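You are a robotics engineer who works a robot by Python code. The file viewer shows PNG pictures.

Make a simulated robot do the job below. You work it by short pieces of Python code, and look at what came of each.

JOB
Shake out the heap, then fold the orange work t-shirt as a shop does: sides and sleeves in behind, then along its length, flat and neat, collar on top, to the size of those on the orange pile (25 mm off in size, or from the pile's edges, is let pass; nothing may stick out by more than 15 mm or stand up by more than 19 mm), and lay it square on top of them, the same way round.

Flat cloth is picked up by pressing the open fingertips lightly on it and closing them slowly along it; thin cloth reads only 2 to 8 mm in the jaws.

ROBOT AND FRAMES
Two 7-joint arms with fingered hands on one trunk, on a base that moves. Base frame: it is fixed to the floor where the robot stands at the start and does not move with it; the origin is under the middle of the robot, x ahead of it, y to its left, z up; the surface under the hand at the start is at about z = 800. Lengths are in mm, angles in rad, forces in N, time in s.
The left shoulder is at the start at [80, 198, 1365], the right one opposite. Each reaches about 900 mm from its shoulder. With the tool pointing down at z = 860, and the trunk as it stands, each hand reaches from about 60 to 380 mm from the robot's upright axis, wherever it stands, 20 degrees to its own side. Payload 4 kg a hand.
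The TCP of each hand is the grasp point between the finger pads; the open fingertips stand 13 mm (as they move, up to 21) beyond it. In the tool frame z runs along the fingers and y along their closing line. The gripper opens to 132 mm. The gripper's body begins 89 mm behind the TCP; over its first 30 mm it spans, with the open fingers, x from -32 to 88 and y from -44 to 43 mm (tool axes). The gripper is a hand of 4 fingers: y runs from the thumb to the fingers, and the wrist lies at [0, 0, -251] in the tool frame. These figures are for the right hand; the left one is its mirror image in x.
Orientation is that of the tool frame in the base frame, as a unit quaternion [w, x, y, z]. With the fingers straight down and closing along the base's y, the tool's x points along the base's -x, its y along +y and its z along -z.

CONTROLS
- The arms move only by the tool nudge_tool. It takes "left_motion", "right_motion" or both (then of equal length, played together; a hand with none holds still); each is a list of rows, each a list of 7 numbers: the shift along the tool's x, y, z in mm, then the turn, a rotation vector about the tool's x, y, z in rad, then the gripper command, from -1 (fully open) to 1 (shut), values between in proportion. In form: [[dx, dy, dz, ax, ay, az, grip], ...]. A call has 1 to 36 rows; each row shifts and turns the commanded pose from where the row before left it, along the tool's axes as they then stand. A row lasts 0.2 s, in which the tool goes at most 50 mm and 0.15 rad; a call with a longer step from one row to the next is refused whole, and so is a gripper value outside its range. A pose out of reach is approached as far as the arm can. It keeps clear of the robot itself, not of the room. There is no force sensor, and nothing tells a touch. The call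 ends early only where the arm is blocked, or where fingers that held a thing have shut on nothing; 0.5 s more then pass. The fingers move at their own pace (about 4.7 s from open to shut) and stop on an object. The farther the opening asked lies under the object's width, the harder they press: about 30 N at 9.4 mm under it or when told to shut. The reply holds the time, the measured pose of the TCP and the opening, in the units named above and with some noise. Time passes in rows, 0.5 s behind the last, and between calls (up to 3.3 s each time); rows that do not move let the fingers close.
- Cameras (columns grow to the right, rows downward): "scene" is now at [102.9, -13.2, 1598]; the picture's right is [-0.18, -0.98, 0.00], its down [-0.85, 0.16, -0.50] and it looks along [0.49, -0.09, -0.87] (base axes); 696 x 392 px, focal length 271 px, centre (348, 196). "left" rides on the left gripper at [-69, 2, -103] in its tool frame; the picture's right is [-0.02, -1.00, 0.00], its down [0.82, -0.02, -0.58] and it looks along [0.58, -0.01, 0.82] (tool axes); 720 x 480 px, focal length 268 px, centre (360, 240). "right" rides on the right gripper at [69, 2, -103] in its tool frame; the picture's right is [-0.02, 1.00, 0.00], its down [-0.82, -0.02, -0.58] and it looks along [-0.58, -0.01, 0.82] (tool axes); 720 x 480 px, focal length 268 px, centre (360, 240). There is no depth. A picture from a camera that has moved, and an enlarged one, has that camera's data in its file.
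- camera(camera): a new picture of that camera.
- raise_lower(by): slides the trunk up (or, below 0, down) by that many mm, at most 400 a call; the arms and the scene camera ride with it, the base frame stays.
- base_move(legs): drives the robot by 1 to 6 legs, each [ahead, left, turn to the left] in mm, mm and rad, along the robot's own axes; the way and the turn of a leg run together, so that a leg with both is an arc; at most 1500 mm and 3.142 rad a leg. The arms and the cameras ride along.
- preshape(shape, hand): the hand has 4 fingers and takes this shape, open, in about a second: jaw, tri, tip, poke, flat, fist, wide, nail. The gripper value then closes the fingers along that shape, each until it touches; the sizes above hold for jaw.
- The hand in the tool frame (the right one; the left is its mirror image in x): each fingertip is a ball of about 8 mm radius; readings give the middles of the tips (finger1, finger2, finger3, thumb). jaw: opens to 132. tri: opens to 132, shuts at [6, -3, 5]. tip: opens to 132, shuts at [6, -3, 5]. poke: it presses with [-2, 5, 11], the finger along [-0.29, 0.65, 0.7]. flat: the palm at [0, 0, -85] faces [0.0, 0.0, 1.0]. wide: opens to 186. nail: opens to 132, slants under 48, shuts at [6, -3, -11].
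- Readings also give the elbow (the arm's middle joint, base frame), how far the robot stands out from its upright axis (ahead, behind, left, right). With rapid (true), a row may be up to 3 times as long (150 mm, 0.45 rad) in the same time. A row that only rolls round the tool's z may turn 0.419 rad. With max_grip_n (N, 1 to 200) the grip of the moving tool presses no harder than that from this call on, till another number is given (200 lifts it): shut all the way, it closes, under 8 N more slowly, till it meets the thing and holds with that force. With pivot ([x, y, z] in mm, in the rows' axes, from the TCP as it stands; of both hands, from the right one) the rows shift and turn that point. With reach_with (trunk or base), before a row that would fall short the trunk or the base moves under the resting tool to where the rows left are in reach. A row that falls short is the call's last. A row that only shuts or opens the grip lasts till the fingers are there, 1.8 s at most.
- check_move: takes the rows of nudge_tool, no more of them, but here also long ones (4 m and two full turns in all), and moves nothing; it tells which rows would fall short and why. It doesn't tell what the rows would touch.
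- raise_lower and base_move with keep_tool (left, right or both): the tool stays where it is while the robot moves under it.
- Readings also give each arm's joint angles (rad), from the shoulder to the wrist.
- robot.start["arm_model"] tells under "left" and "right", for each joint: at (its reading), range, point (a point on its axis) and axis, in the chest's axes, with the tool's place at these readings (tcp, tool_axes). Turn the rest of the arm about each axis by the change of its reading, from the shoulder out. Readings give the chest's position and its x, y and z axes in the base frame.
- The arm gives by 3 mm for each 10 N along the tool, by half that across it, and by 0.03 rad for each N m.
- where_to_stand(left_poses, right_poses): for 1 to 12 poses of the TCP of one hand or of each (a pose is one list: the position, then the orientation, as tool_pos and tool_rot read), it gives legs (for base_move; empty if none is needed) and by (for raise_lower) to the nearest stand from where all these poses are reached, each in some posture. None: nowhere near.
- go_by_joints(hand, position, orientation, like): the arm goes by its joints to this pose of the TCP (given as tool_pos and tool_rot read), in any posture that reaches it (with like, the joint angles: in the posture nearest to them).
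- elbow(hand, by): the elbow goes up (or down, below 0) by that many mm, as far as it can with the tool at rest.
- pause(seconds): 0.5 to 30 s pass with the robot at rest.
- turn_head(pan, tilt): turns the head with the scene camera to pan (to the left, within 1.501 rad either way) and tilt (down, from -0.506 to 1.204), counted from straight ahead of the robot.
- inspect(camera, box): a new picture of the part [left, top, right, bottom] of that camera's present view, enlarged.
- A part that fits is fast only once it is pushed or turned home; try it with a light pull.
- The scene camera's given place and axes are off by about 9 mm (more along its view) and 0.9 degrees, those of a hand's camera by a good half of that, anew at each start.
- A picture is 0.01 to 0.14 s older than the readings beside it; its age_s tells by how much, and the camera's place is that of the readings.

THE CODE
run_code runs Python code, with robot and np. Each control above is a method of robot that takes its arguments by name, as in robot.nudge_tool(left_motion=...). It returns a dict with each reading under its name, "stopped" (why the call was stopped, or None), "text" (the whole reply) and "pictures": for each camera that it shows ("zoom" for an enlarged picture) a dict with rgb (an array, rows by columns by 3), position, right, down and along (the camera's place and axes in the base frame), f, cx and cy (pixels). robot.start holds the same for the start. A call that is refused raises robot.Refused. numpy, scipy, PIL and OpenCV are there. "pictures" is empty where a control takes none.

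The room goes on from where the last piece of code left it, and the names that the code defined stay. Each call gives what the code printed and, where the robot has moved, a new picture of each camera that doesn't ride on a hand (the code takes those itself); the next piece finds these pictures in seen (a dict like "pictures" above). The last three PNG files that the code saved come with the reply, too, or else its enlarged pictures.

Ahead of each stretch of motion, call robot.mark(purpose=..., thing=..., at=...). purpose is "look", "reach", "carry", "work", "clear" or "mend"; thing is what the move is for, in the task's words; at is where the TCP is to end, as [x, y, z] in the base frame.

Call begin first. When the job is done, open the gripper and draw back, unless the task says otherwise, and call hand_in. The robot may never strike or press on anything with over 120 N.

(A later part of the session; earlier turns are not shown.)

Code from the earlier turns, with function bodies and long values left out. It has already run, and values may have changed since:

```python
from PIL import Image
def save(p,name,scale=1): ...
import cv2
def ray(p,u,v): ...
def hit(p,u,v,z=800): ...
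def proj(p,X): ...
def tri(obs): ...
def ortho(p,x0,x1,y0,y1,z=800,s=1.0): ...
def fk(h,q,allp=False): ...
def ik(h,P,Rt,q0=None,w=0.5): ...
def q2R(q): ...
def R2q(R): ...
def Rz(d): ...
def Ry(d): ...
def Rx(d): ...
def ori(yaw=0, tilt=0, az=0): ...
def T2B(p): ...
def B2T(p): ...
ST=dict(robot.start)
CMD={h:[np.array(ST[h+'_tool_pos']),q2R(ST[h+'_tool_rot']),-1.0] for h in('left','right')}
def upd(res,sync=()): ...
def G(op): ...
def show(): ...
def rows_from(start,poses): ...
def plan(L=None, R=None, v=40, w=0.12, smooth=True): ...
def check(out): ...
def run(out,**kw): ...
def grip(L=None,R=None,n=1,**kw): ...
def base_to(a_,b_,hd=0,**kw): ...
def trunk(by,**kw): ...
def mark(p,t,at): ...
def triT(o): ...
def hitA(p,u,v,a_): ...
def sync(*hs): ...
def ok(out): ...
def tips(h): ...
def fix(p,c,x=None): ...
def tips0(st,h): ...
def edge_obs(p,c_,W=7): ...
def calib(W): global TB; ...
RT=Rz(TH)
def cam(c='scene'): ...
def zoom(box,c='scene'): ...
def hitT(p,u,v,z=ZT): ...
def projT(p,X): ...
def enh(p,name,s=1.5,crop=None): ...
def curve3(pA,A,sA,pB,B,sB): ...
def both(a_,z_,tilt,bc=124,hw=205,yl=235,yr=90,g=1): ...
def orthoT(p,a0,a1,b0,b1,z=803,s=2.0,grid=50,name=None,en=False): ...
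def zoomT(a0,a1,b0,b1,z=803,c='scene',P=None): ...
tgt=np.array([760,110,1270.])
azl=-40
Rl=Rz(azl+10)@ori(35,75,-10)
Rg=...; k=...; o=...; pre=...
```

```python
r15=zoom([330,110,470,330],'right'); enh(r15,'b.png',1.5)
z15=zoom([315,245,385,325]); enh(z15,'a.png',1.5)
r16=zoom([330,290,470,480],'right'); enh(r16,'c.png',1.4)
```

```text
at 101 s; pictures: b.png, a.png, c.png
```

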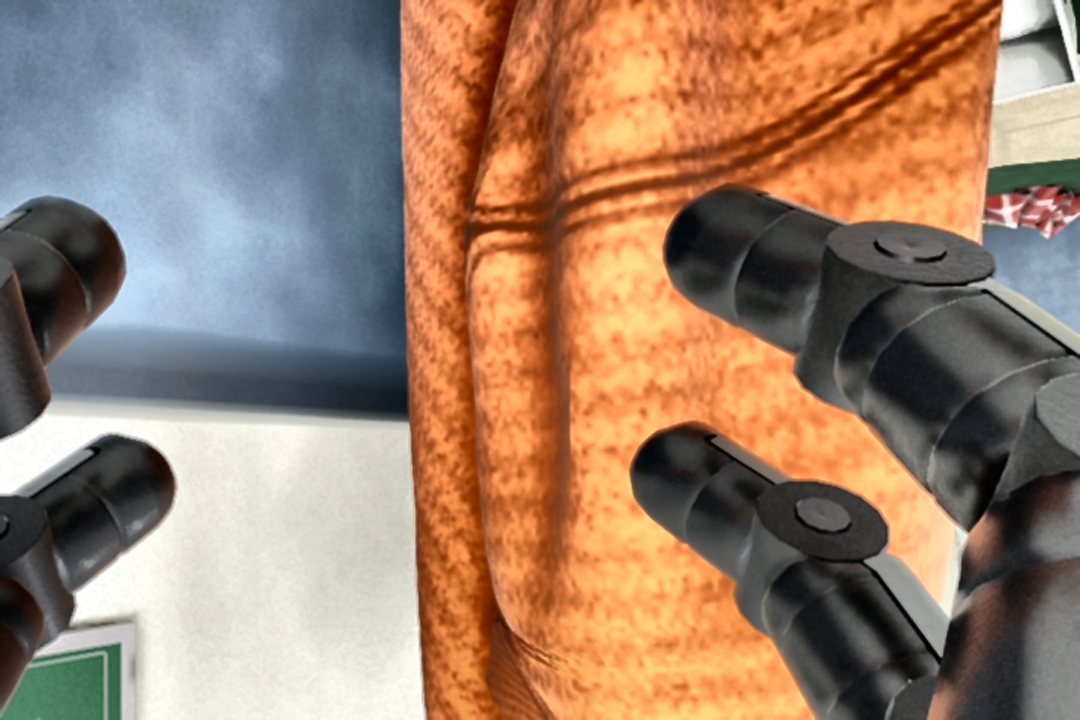

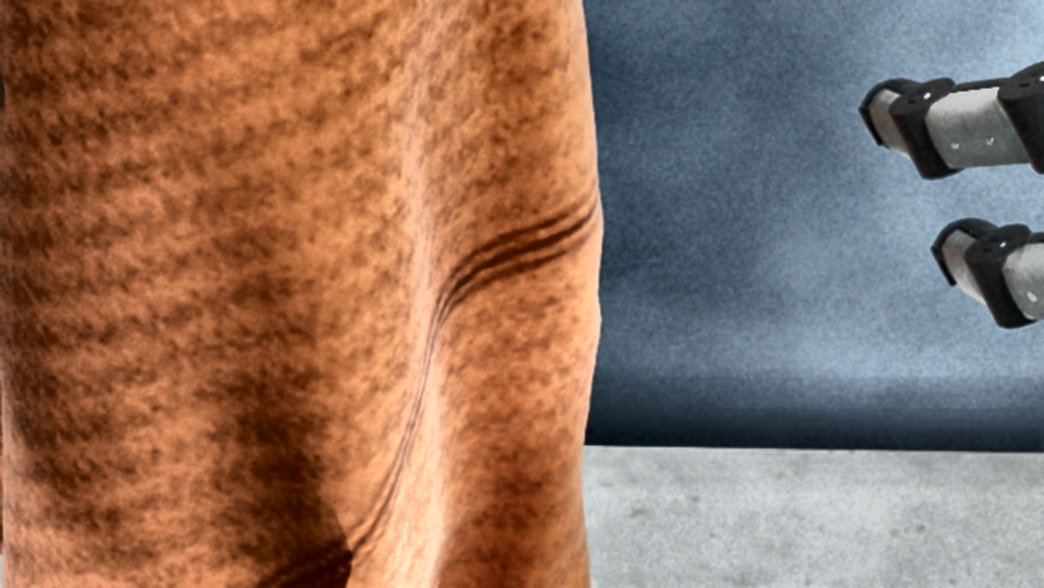

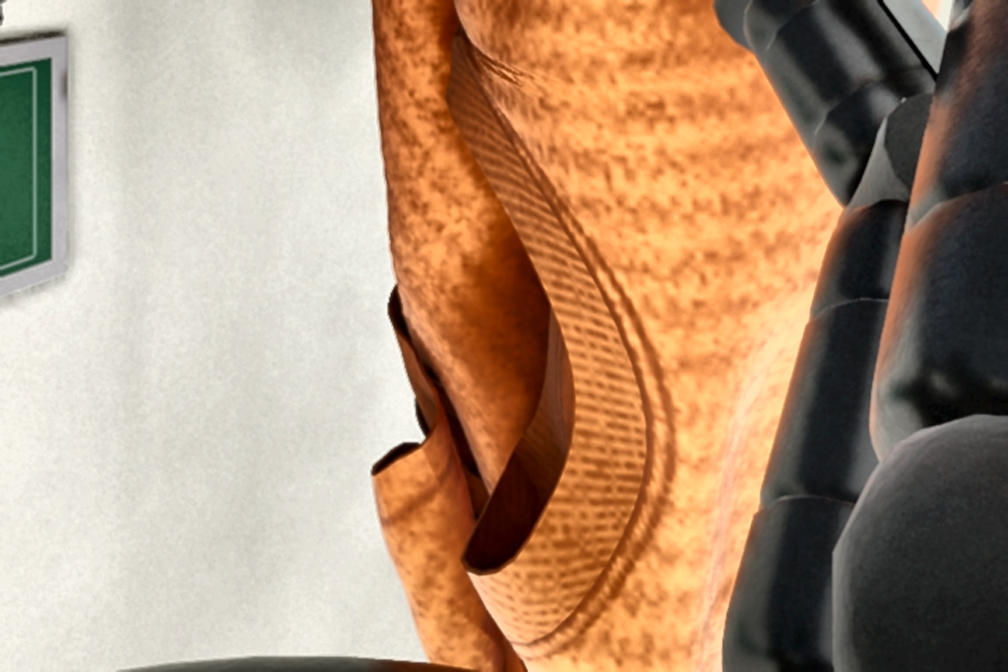

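```python
r17=zoom([350,160,430,240],'right'); save(r17,'b.png',1.5)
print(triT([(z15,600/1.5,212/1.5),(r15,555/1.5,210/1.5)]))
print(curve3(z15,[(598,212),(560,238),(500,258),(450,295),(425,370),(390,490)],1.5,r15,[(470,222),(550,218),(570,203),(650,178),(730,163),(820,120),(900,68),(995,8)],1.5))
o_,d_=ray(r15,470/1.5,222/1.5); print(B2T(o_),B2T(d_),[B2T(o_+d_*t) for t in(240,260,280,300)])
o_,d_=ray(r15,500/1.5,620/1.5); print([B2T(o_+d_*t) for t in(260,280,300,320)])
```

```text
(array([ 720.93,   96.65, 1269.49]), array([9.2, 9.2]))
[[ 704.52   99.36 1272.58    0.1 ]
 [ 697.57  109.48 1269.63    0.08]
 [ 695.11  125.13 1264.67    0.08]
 [ 688.32  138.01 1258.11    0.09]
 [ 670.61  143.81 1250.43    0.15]
 [ 645.03  151.36 1236.7     0.07]]
[ 610.61  -96.94 1342.01] [ 0.58  0.77 -0.27] [array([ 748.81,   87.95, 1276.31]), array([ 760.32,  103.36, 1270.83]), array([ 771.84,  118.76, 1265.36]), array([ 783.36,  134.17, 1259.88])]
[array([ 759.3 ,  111.88, 1385.42]), array([ 770.73,  127.95, 1388.76]), array([ 782.17,  144.01, 1392.1 ]), array([ 793.61,  160.07, 1395.44])]
at 101 s; pictures: b.png
```

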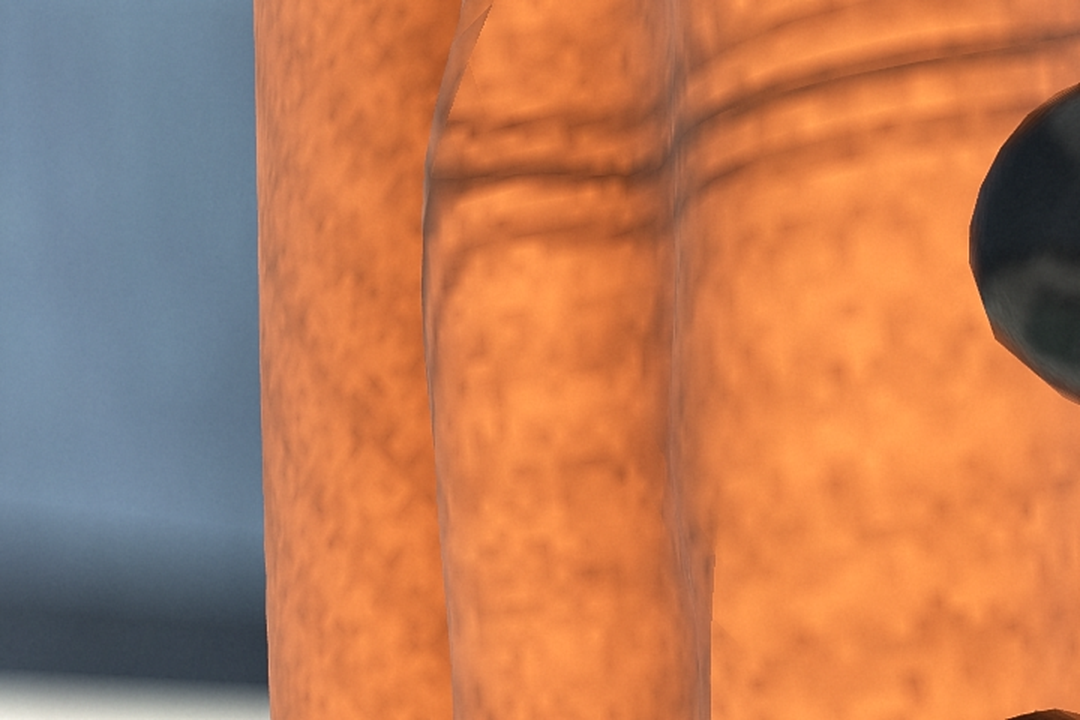

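```python
sync()
Rl=RT.T@CMD['left'][1]
Rl2=Rl@Rz(55)
print(Rl2)
o=plan(L=[([745,190,1650],Rl2,1)],w=0.12); k=ok(o); print(k)
if k[0]:
    mark('work','turn the t-shirt to bring its shoulder round',[745,190,1650])
    run(o); show()
    z14=zoom([270,110,440,350]); enh(z14,'a.png',1.9); r14=cam('right'); save(r14,'b.png',1.6)
```

```text
[[-0.09  0.65  0.75]
 [ 0.29  0.74 -0.61]
 [-0.95  0.17 -0.26]]
(True, '')
t 102.8 stopped None base T [165.9  123.97] hdg -0.0 chest z 1366.0
left T [ 745.2   189.83 1649.6 ] cmd [ 745.  190. 1650.] z [ 0.76 -0.6  -0.26] y [0.65 0.74 0.18] open 0.0 q [0.063, 1.525, 0.136, 1.681, 2.862, 2.602, -2.676] elb [ 575.82  343.18 1410.  ]
right T [ 690.33   -8.55 1329.6 ] cmd [ 690.23   -8.58 1329.7 ] z [ 0.51  0.6  -0.62] y [-0.76  0.65  0.  ] open 68.9 q [0.271, 0.119, 1.297, 1.396, 2.77, 2.885, -0.091] elb [ 430.53 -124.37 1209.  ]
at 104 s; pictures: scene, a.png, b.png
```

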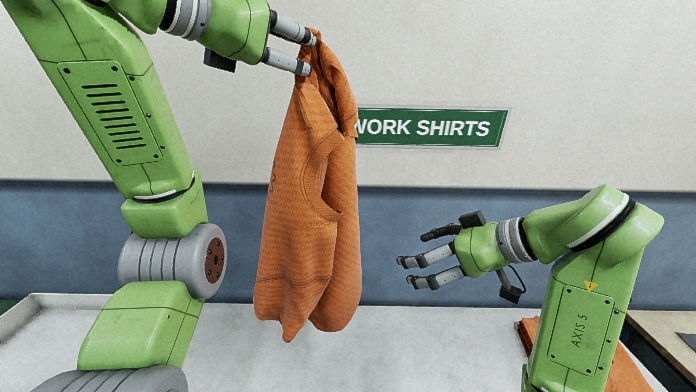

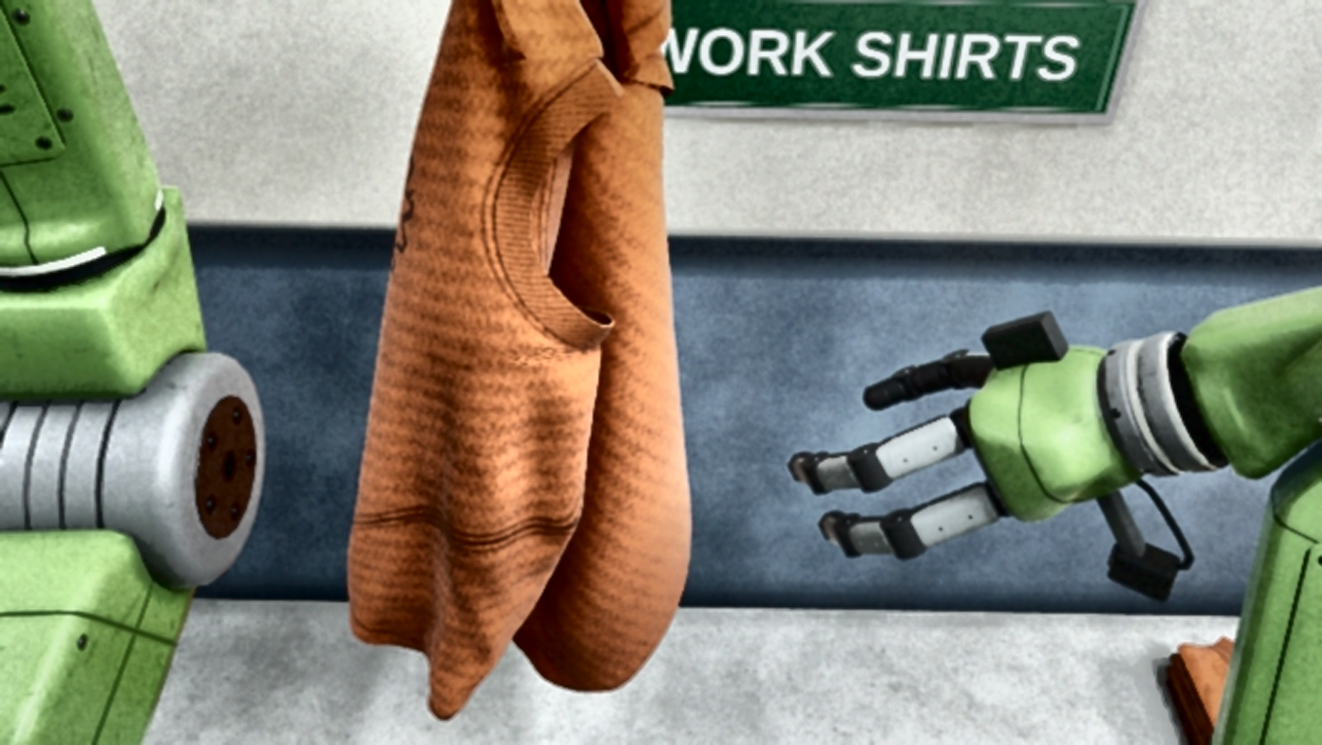

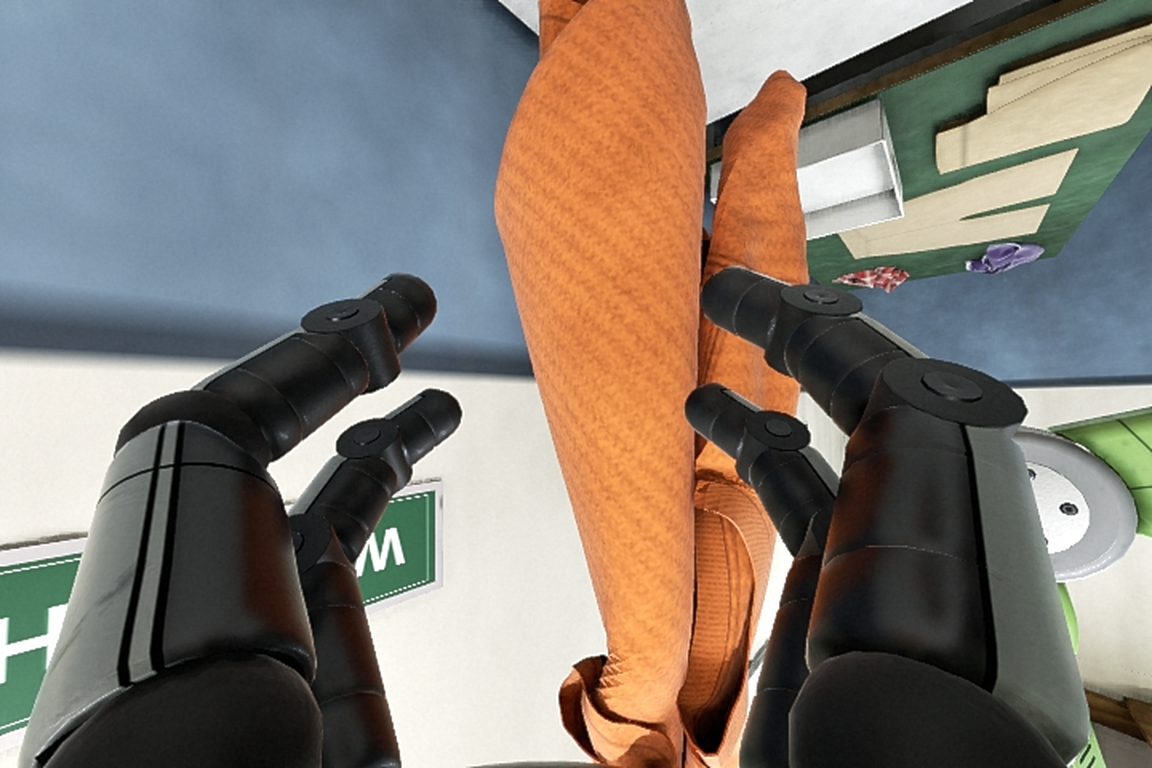

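```python
z16=zoom([275,190,365,300]); save(z16,'a.png',1.6)
r18=zoom([400,120,540,360],'right')
im=cv2.resize(np.asarray(r18['rgb']).astype('uint8'),None,fx=1.8,fy=1.8,interpolation=cv2.INTER_CUBIC)
for (u,v),col in zip([(578,525),(611,322),(598,349),(440,718),(590,440)],[(255,0,0),(0,255,0),(0,0,255),(255,0,255),(0,255,255)]):
    for a_ in range(640,780,10):
        p=projT(r18,hitA(z14,u/1.9,v/1.9,a_))*1.8; cv2.circle(im,(int(p[0]),int(p[1])),3,col,-1)
        if a_%20==0: cv2.putText(im,str(a_),(int(p[0])+4,int(p[1])),0,.4,col,1)
Image.fromarray(im).save('b.png')
z17=zoom([270,20,380,150]); enh(z17,'c.png',1.5)
```

```text
at 107 s; pictures: a.png, b.png, c.png
```

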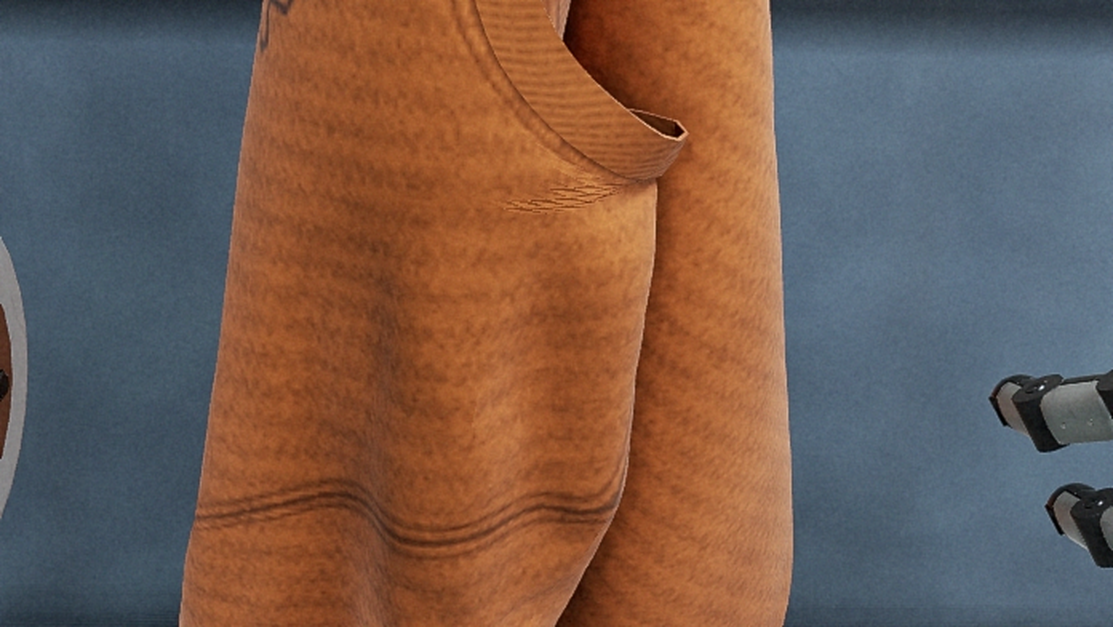

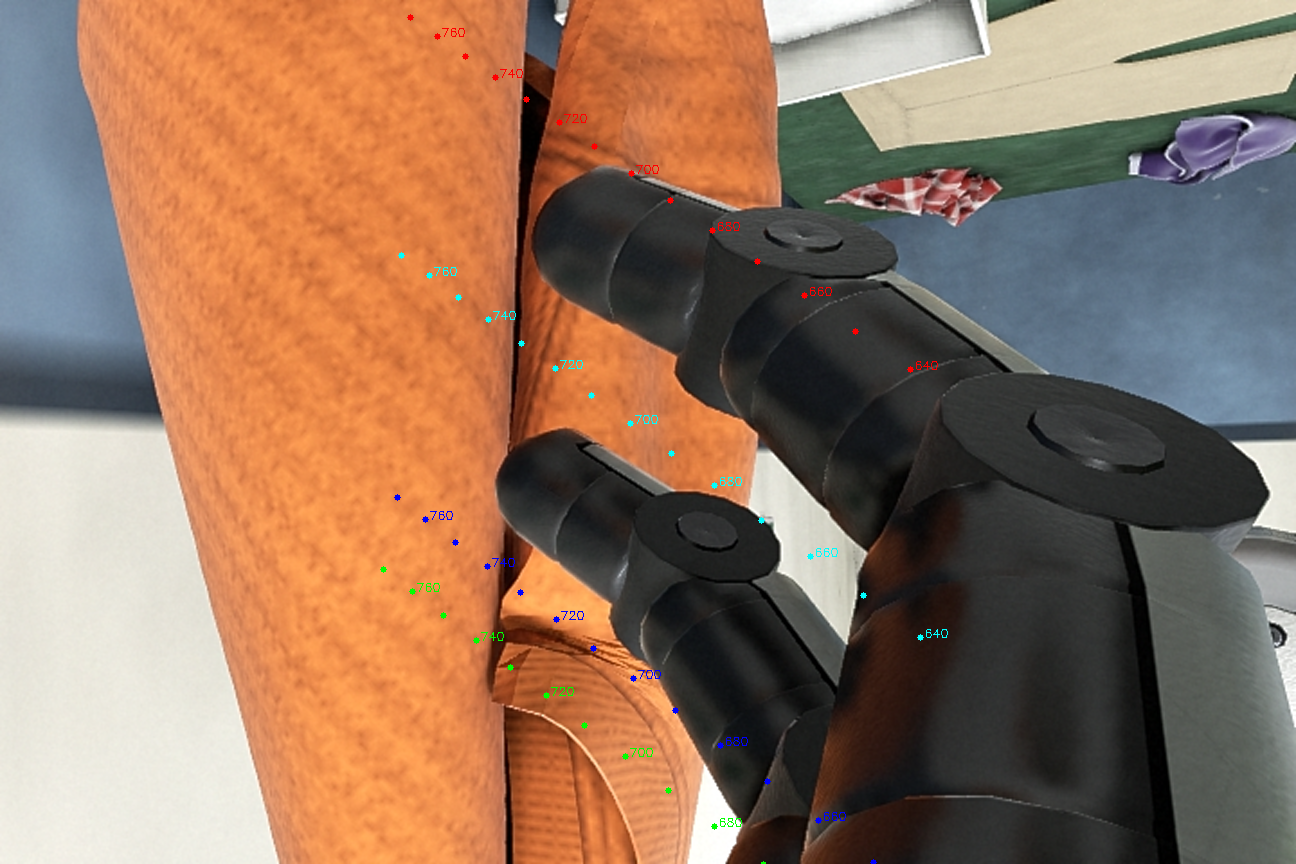

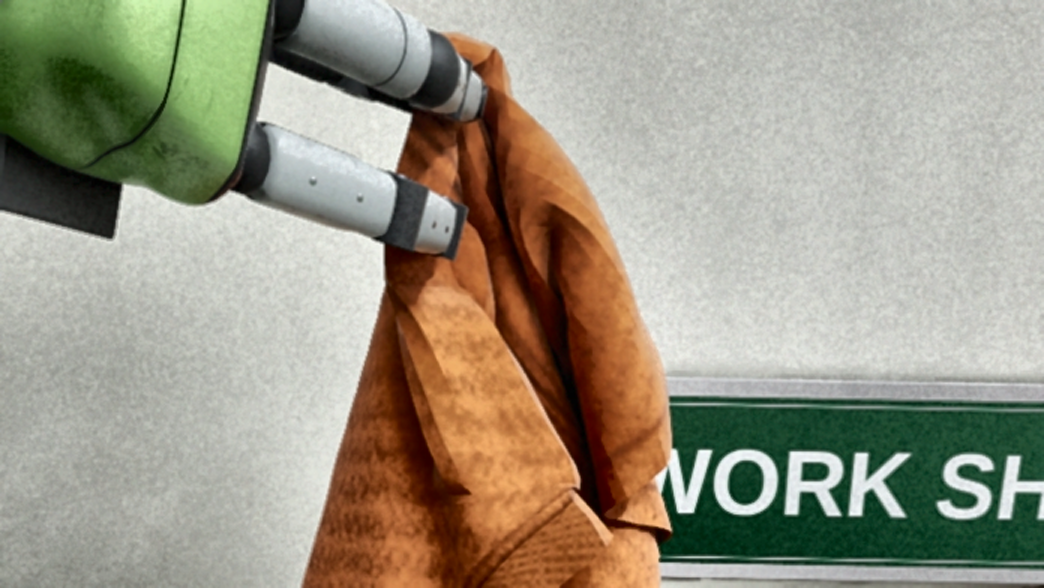

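```python
print(hitA(z16,618/1.6,505/1.6,718),hitA(z16,632/1.6,400/1.6,722))
print(curve3(z16,[(615,507),(580,513),(540,515),(490,533),(440,545)],1.6,r18,[(548,143),(590,160),(650,182),(720,195),(778,200)],1.8))
sync()
for az,tilt in[(58,54),(55,54),(52,54),(50,52)]:
    Rg=ori(az,tilt,az); tgt=np.array([706,174,1290.]); hd=np.array([np.cos(np.radians(65)),np.sin(np.radians(65)),0]); pre=tgt-hd*55
    k=ok(plan(R=[([665,60,1305],Rg,G(42)),(pre,Rg,G(42)),(tgt,Rg,None)],v=30)); print(az,tilt,k)
    if k[0]: break
if k[0]:
    mark('reach','right shoulder of the t-shirt',tgt)
    run(plan(R=[([665,60,1305],Rg,G(42)),(pre,Rg,G(42))],v=30)); show()
    z18=zoom([275,210,385,320]); save(z18,'a.png',1.6); r19=cam('right'); save(r19,'b.png',1.6)
```

```text
[ 718.    158.17 1245.76] [ 722.    153.05 1290.47]
[[ 699.25  157.82 1263.09    0.01]
 [ 695.37  169.42 1263.88    0.  ]
 [ 697.13  183.25 1260.93    0.  ]
 [ 686.86  198.8  1262.61    0.  ]
 [ 683.07  214.99 1260.69    0.02]]
58 54 (True, '')
t 109.1 stopped None base T [165.9  123.97] hdg -0.0 chest z 1366.0
left T [ 744.99  190.72 1649.7 ] cmd [ 745.2   189.83 1649.6 ] z [ 0.76 -0.6  -0.26] y [0.65 0.74 0.17] open 0.0 q [0.063, 1.525, 0.136, 1.681, 2.862, 2.602, -2.672] elb [ 575.82  343.18 1410.  ]
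right T [ 682.52  123.84 1290.4 ] cmd [ 682.76  124.15 1290.  ] z [ 0.43  0.69 -0.59] y [-0.85  0.52  0.  ] open 41.3 q [-0.07, 0.145, 0.997, 1.665, 2.871, 2.606, 0.204] elb [ 437.4   -59.43 1163.  ]
at 109 s; pictures: scene, a.png, b.png
```

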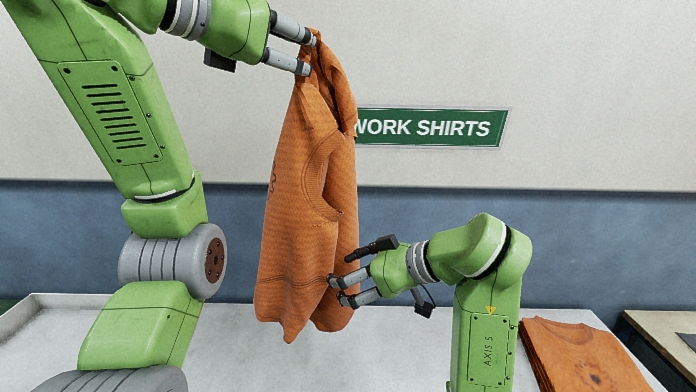

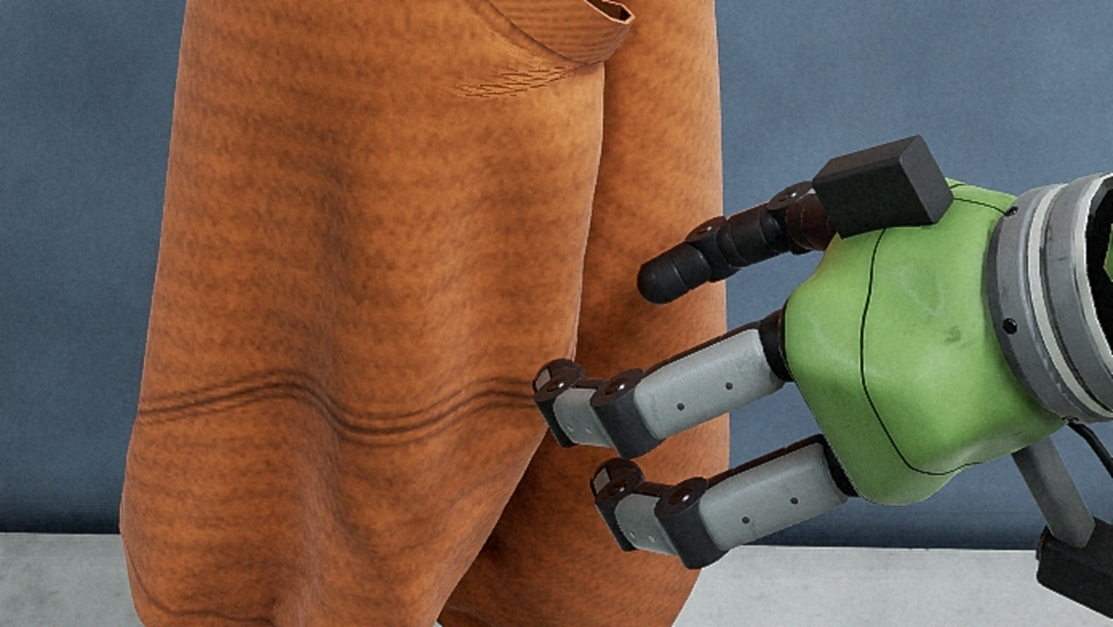

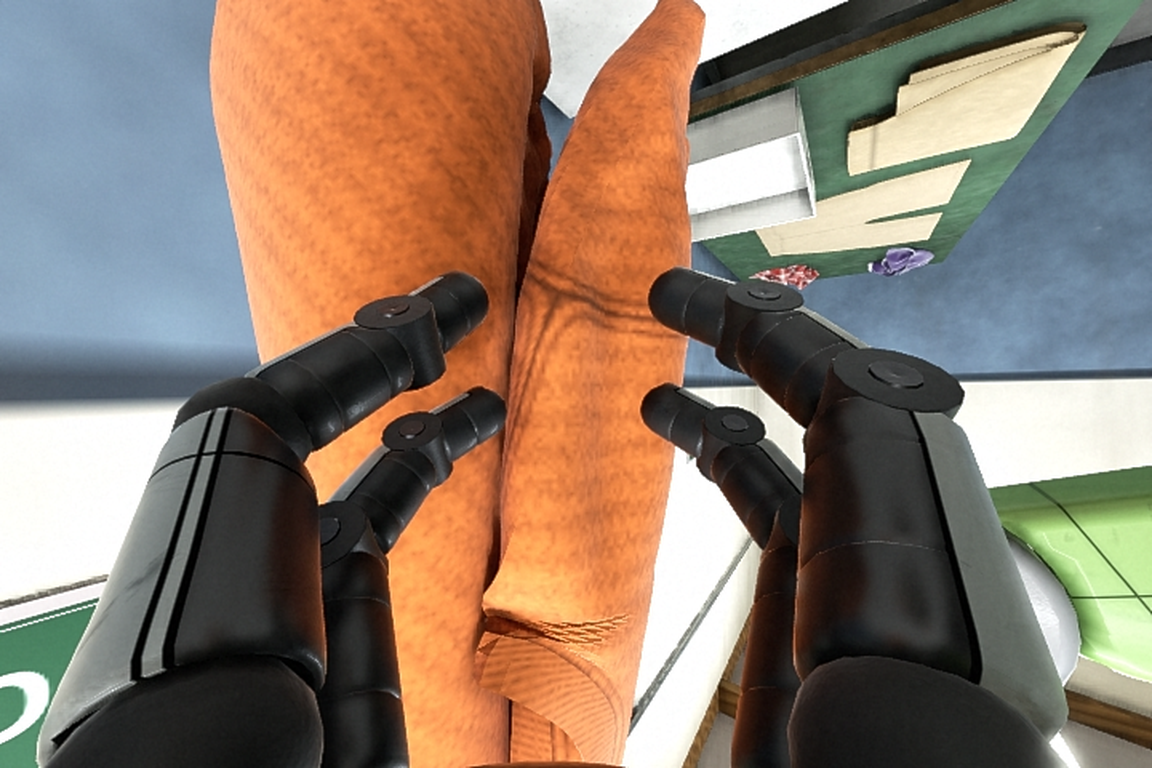

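```python
Xs,e=triT([(z16,617/1.6,505/1.6),(r19,540/1.6,280/1.6)]); print(Xs,e)
print(triT([(z16,632/1.6,400/1.6),(r19,514/1.6,420/1.6)]))
print([B2T(x) for x in tips('right')])
tgt=np.array([707,171,1284.])
o=plan(R=[(tgt,None,None)],v=15); k=ok(o); print(k)
if k[0]:
    run(o); z18=zoom([275,210,385,320]); save(z18,'a.png',1.4); r20=cam('right'); save(r20,'b.png',1.4)
```

```text
[ 714.35  157.17 1253.48] [3.1 3.1]
(array([ 716.09,  148.27, 1303.98]), array([7.7, 7.7]))
[array([ 654.57,  133.2 , 1272.92]), array([ 665.47,  151.25, 1301.61]), array([ 714.06,  121.25, 1302.24]), array([ 704.42,  103.53, 1271.27])]
(True, '')
at 111 s; pictures: scene, a.png, b.png
```

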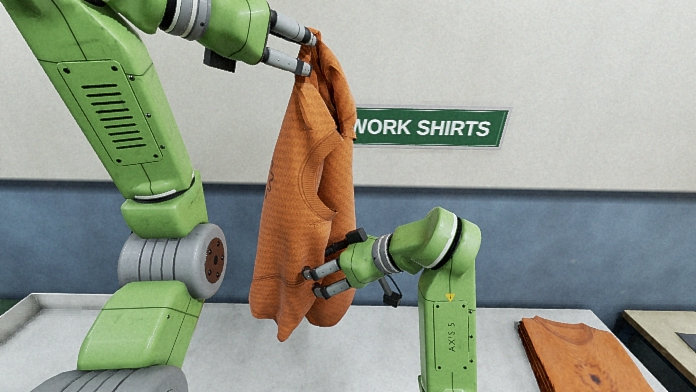

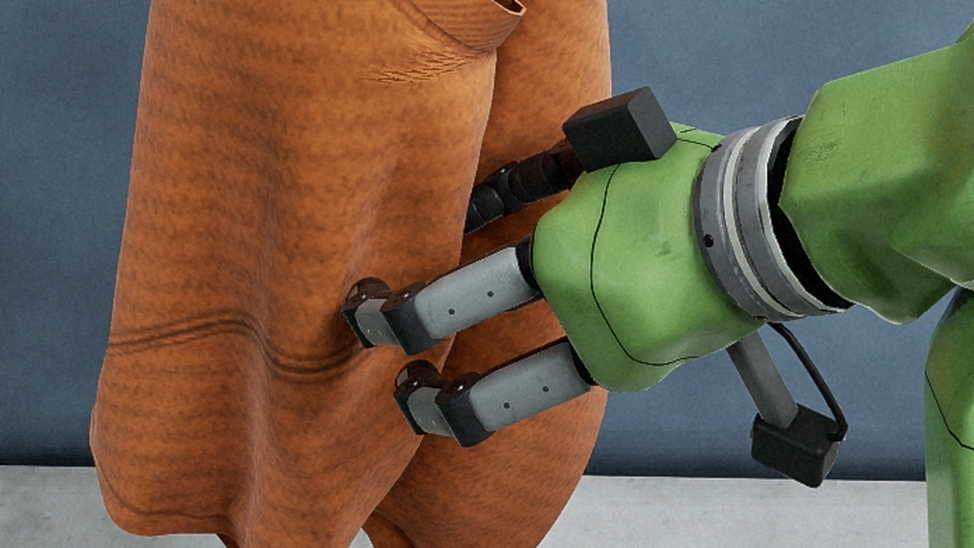

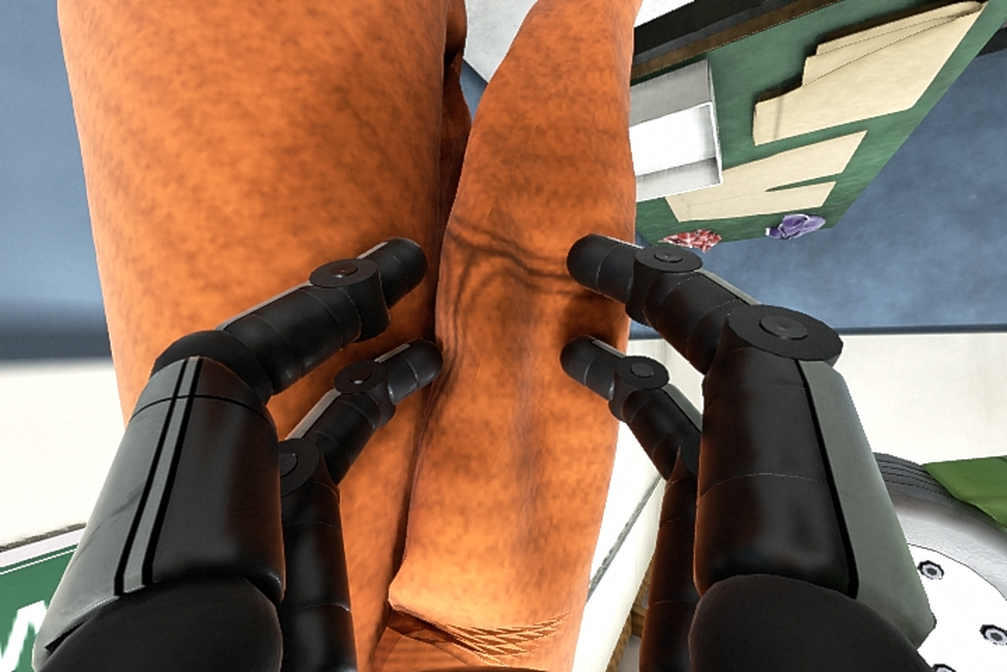

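```python
o=plan(R=[([709,166,1282],None,G(78),6),([716,186,1282],None,G(78),3)],smooth=False); k=ok(o); print(k)
if k[0]:
    run(o); show(); z18=zoom([275,210,385,320]); save(z18,'a.png',1.4); r20=cam('right'); save(r20,'b.png',1.4)
```

```text
(True, '')
t 115.3 stopped None base T [165.9  123.97] hdg -0.0 chest z 1364.2
left T [ 744.99  191.03 1649.8 ] cmd [ 745.2   189.83 1649.6 ] z [ 0.76 -0.6  -0.26] y [0.65 0.74 0.17] open 0.0 q [0.063, 1.55, 0.099, 1.696, 2.857, 2.608, -2.676] elb [ 575.82  343.18 1410.  ]
right T [ 714.95  186.63 1281.9 ] cmd [ 716.  186. 1282.] z [ 0.43  0.69 -0.59] y [-0.85  0.53  0.  ] open 77.3 q [-0.234, 0.283, 0.852, 1.599, 2.868, 2.412, 0.353] elb [ 454.54  -23.73 1165.  ]
at 116 s; pictures: scene, a.png, b.png
```

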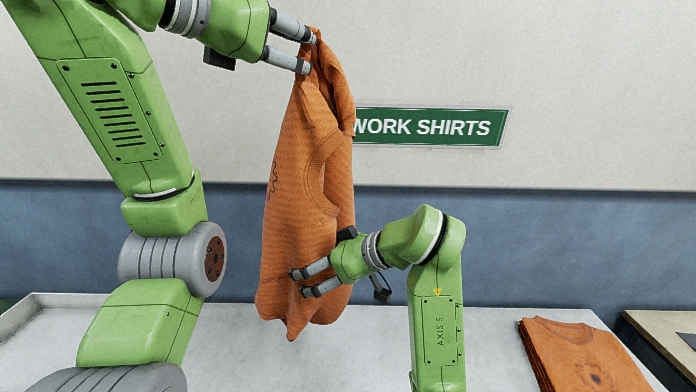

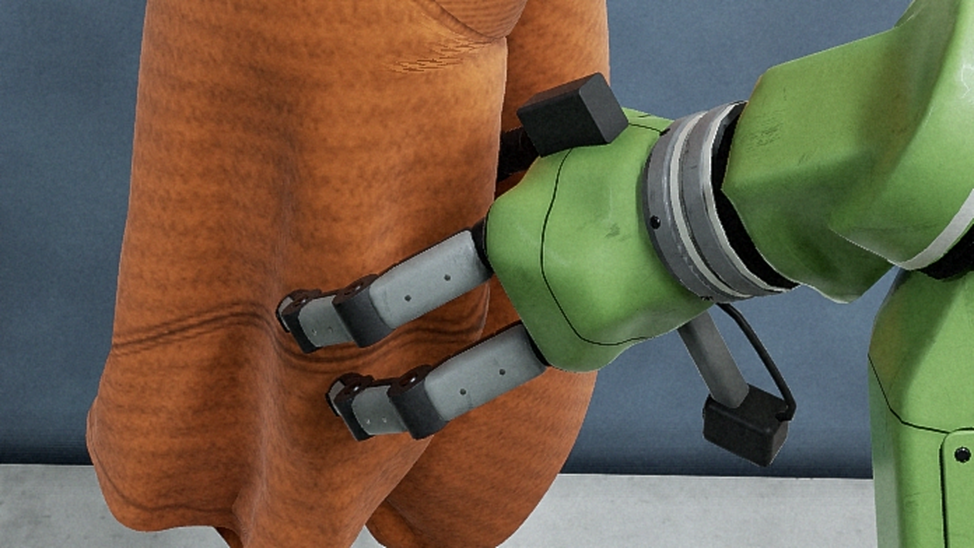

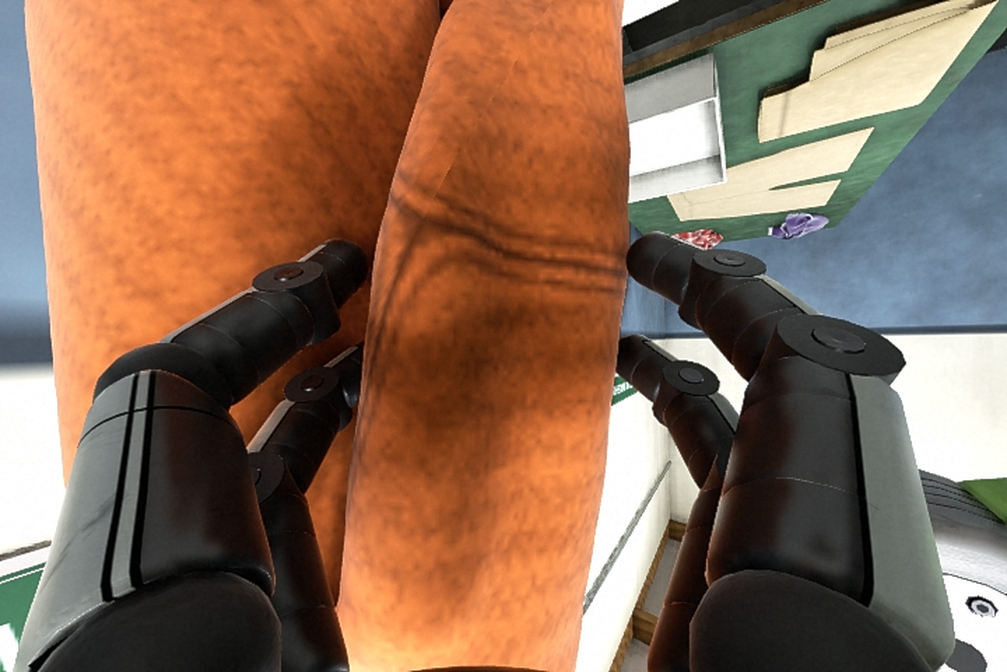

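```python
run(plan(R=[([713,173,1282],None,1,6)],smooth=False)); grip(R=1,n=2); show(); print(ST['right_fingertips'])
z18=zoom([275,210,385,320]); save(z18,'a.png',1.4); r20=cam('right'); save(r20,'b.png',1.4)
```

```text
t 119.8 stopped None base T [165.9  123.97] hdg -0.0 chest z 1364.2
left T [ 744.9   190.68 1649.8 ] cmd [ 745.2   189.83 1649.6 ] z [ 0.75 -0.6  -0.26] y [0.65 0.74 0.17] open 0.0 q [0.063, 1.55, 0.099, 1.696, 2.859, 2.608, -2.674] elb [ 575.82  343.18 1410.  ]
right T [ 711.53  173.14 1281.9 ] cmd [ 713.  173. 1282.] z [ 0.43  0.69 -0.59] y [-0.85  0.53  0.  ] open 0.0 q [-0.199, 0.265, 0.862, 1.618, 2.873, 2.443, 0.326] elb [ 452.75  -30.72 1163.  ]
[[17.7, 11.7, 6.6], [-18.1, 11.9, 5.1], [-18.6, -11.2, 6.7], [19.3, -6.5, 7.0]]
at 121 s; pictures: scene, a.png, b.png
```

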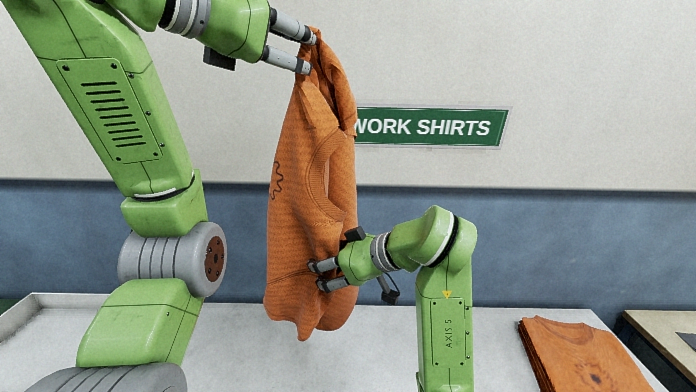

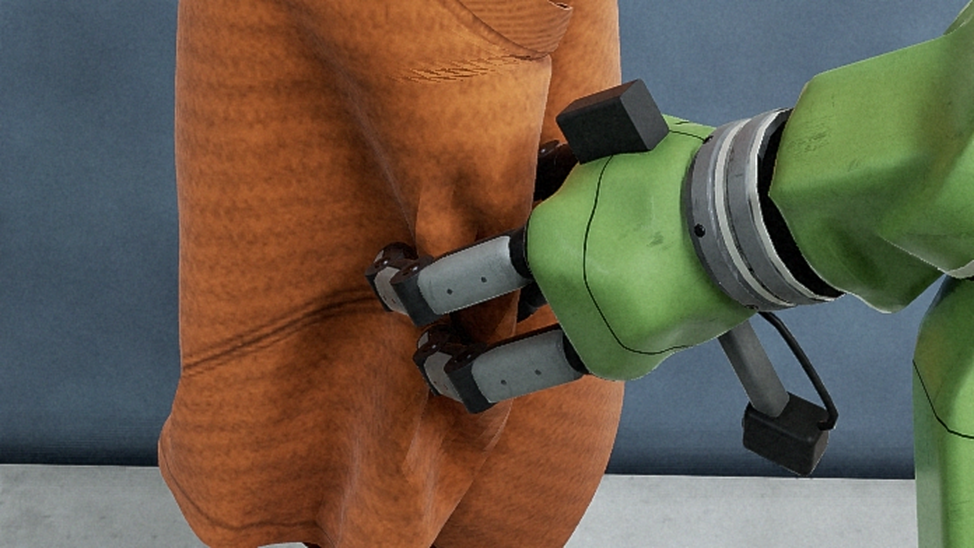

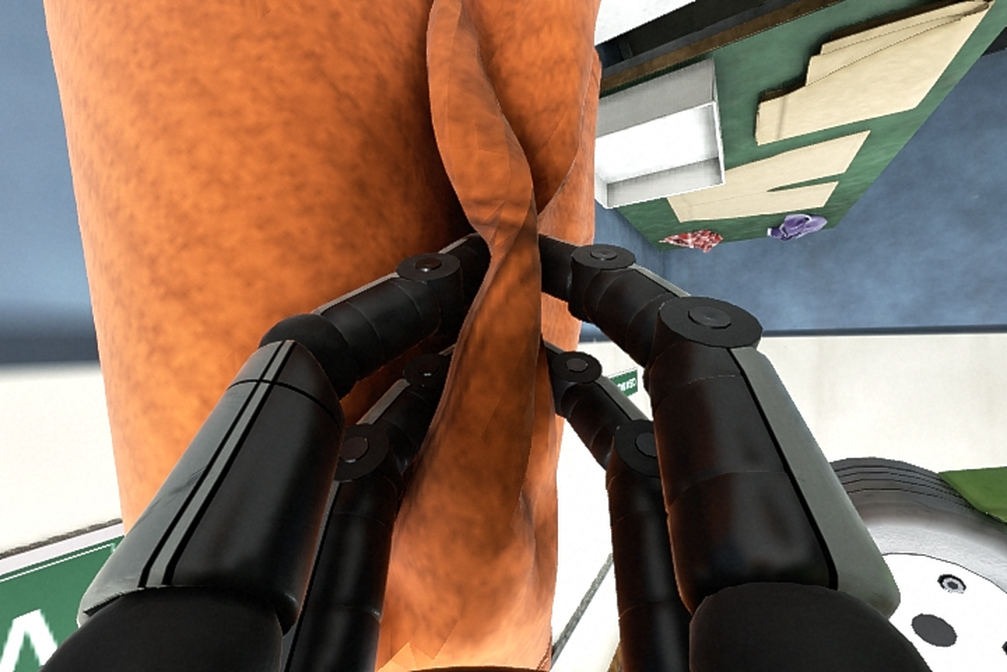

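```python
sync()
o=plan(L=[([745,260,1620],ori(5,75,-28),1),([745,320,1540],ori(60,72,-15),1)],R=[([735,60,1400],ori(80,62,35),1),([745,-20,1590],ori(115,72,15),1)],v=40,w=0.14)
print([round(np.linalg.norm(x[0]-y[0])) for x,y in zip(o['left'],o['right'])])
k=ok(o); print(k)
if k[0]:
    mark('work','shake out the t-shirt',[745,-20,1590])
    run(o); show()
    S11=cam(); save(S11,'a.png',1.7); z19=zoom([200,60,480,220]); enh(z19,'b.png',1.9)
```

```text
[348, 329, 314, 304, 298, 293, 285, 279, 280, 288, 301, 320, 344]
(True, '')
t 124.6 stopped None base T [165.93 123.88] hdg -0.0 chest z 1364.2
left T [ 744.96  319.37 1540.3 ] cmd [ 745.  320. 1540.] z [ 0.92 -0.25 -0.31] y [-0.22  0.33 -0.92] open 0.0 q [0.22, 0.937, 0.709, 1.702, 2.354, 2.885, -1.47] elb [ 536.84  387.78 1314.  ]
right T [ 743.98  -19.17 1590.8 ] cmd [ 745.  -20. 1590.] z [ 0.92  0.24 -0.31] y [-0.25 -0.25 -0.94] open 0.0 q [0.028, 0.759, 1.375, 1.044, 2.461, 2.475, -1.134] elb [ 483.57  -79.25 1363.  ]
at 125 s; pictures: scene, a.png, b.png
```

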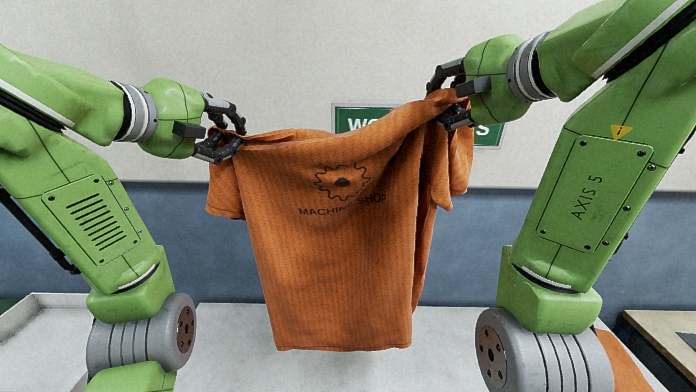

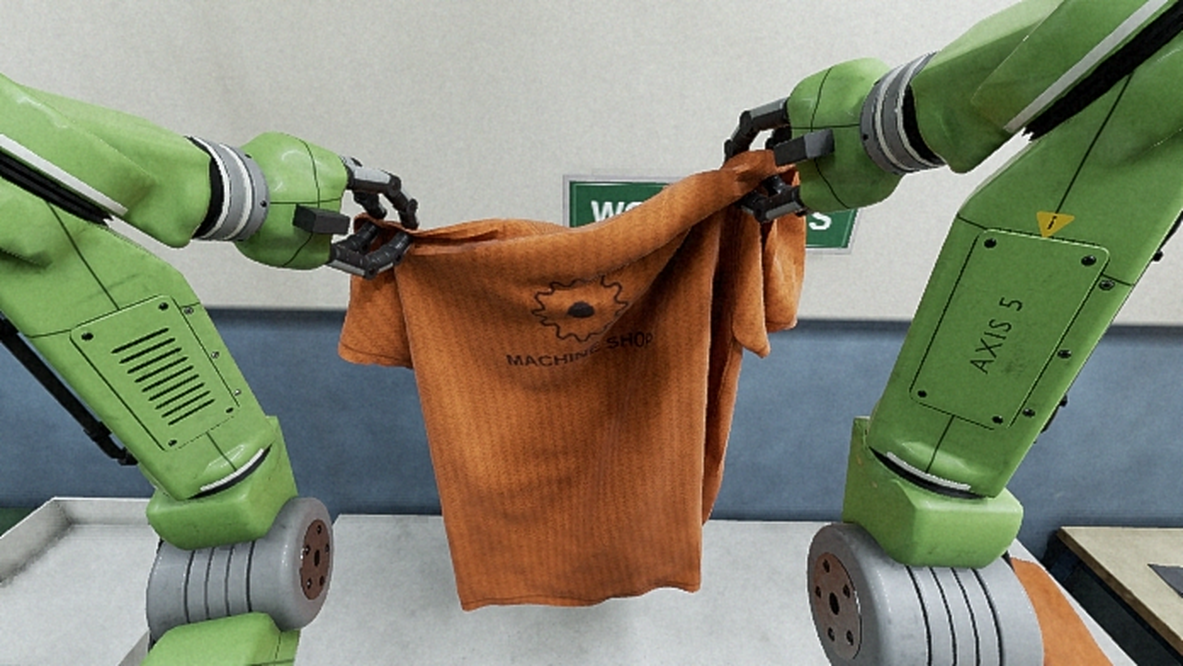

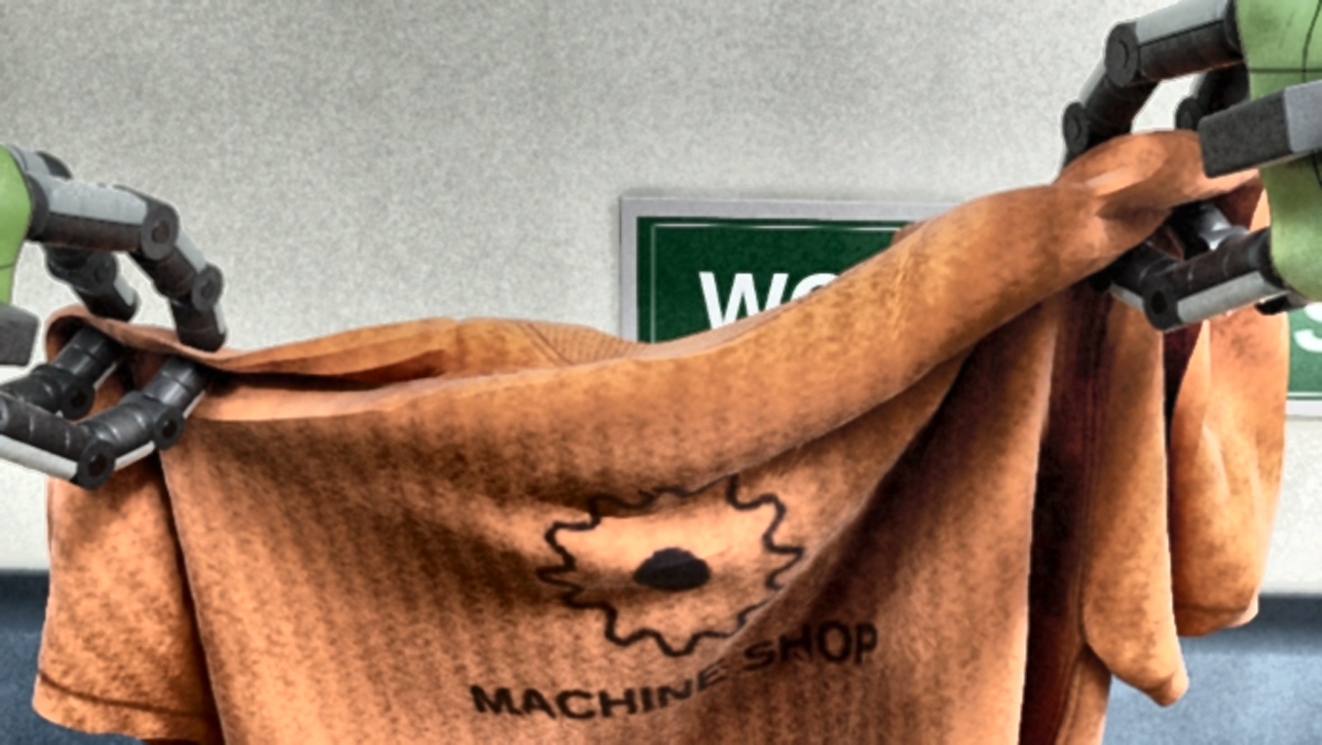

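```python
sync()
o1=plan(L=[([735,270,1420],ori(30,68,-18),G(60))],R=[([745,50,1640],ori(150,75,10),1)],v=25,w=0.12)
k=ok(o1); print(k,[round(np.linalg.norm(x[0]-y[0])) for x,y in zip(o1['left'],o1['right'])])
if k[0]:
    mark('work','take the left shoulder anew at its seam',[735,270,1420])
    for x in o1['left'][:2]: x[2]=1
    run(o1)
    o=plan(L=[([660,280,1340],ori(0,64,-25),G(70))],R=[([745,60,1645],ori(160,75,10),1)],v=25); k=ok(o); print(k)
    if k[0]: run(o)
    show(); z14=zoom([270,80,480,340]); enh(z14,'a.png',1.9); l15=cam('left'); save(l15,'b.png',1.5)
```

```text
(True, '') [328, 318, 310, 307, 307, 311]
(True, '')
t 132.3 stopped None base T [165.9  123.97] hdg -0.0 chest z 1368.6
left T [ 660.69  278.65 1340.1 ] cmd [ 660.  280. 1340.] z [ 0.82 -0.38 -0.43] y [ 0.21  0.9  -0.39] open 69.3 q [0.243, 0.112, 0.911, 2.128, 2.646, 2.735, -2.306] elb [ 419.54  365.67 1145.  ]
right T [ 744.86   60.1  1645.  ] cmd [ 745.   60. 1645.] z [ 0.95  0.17 -0.26] y [ 0.02 -0.88 -0.48] open 0.0 q [-0.335, 0.892, 1.463, 0.749, 2.173, 2.248, -1.848] elb [ 456.69    0.34 1407.  ]
at 133 s; pictures: scene, a.png, b.png
```

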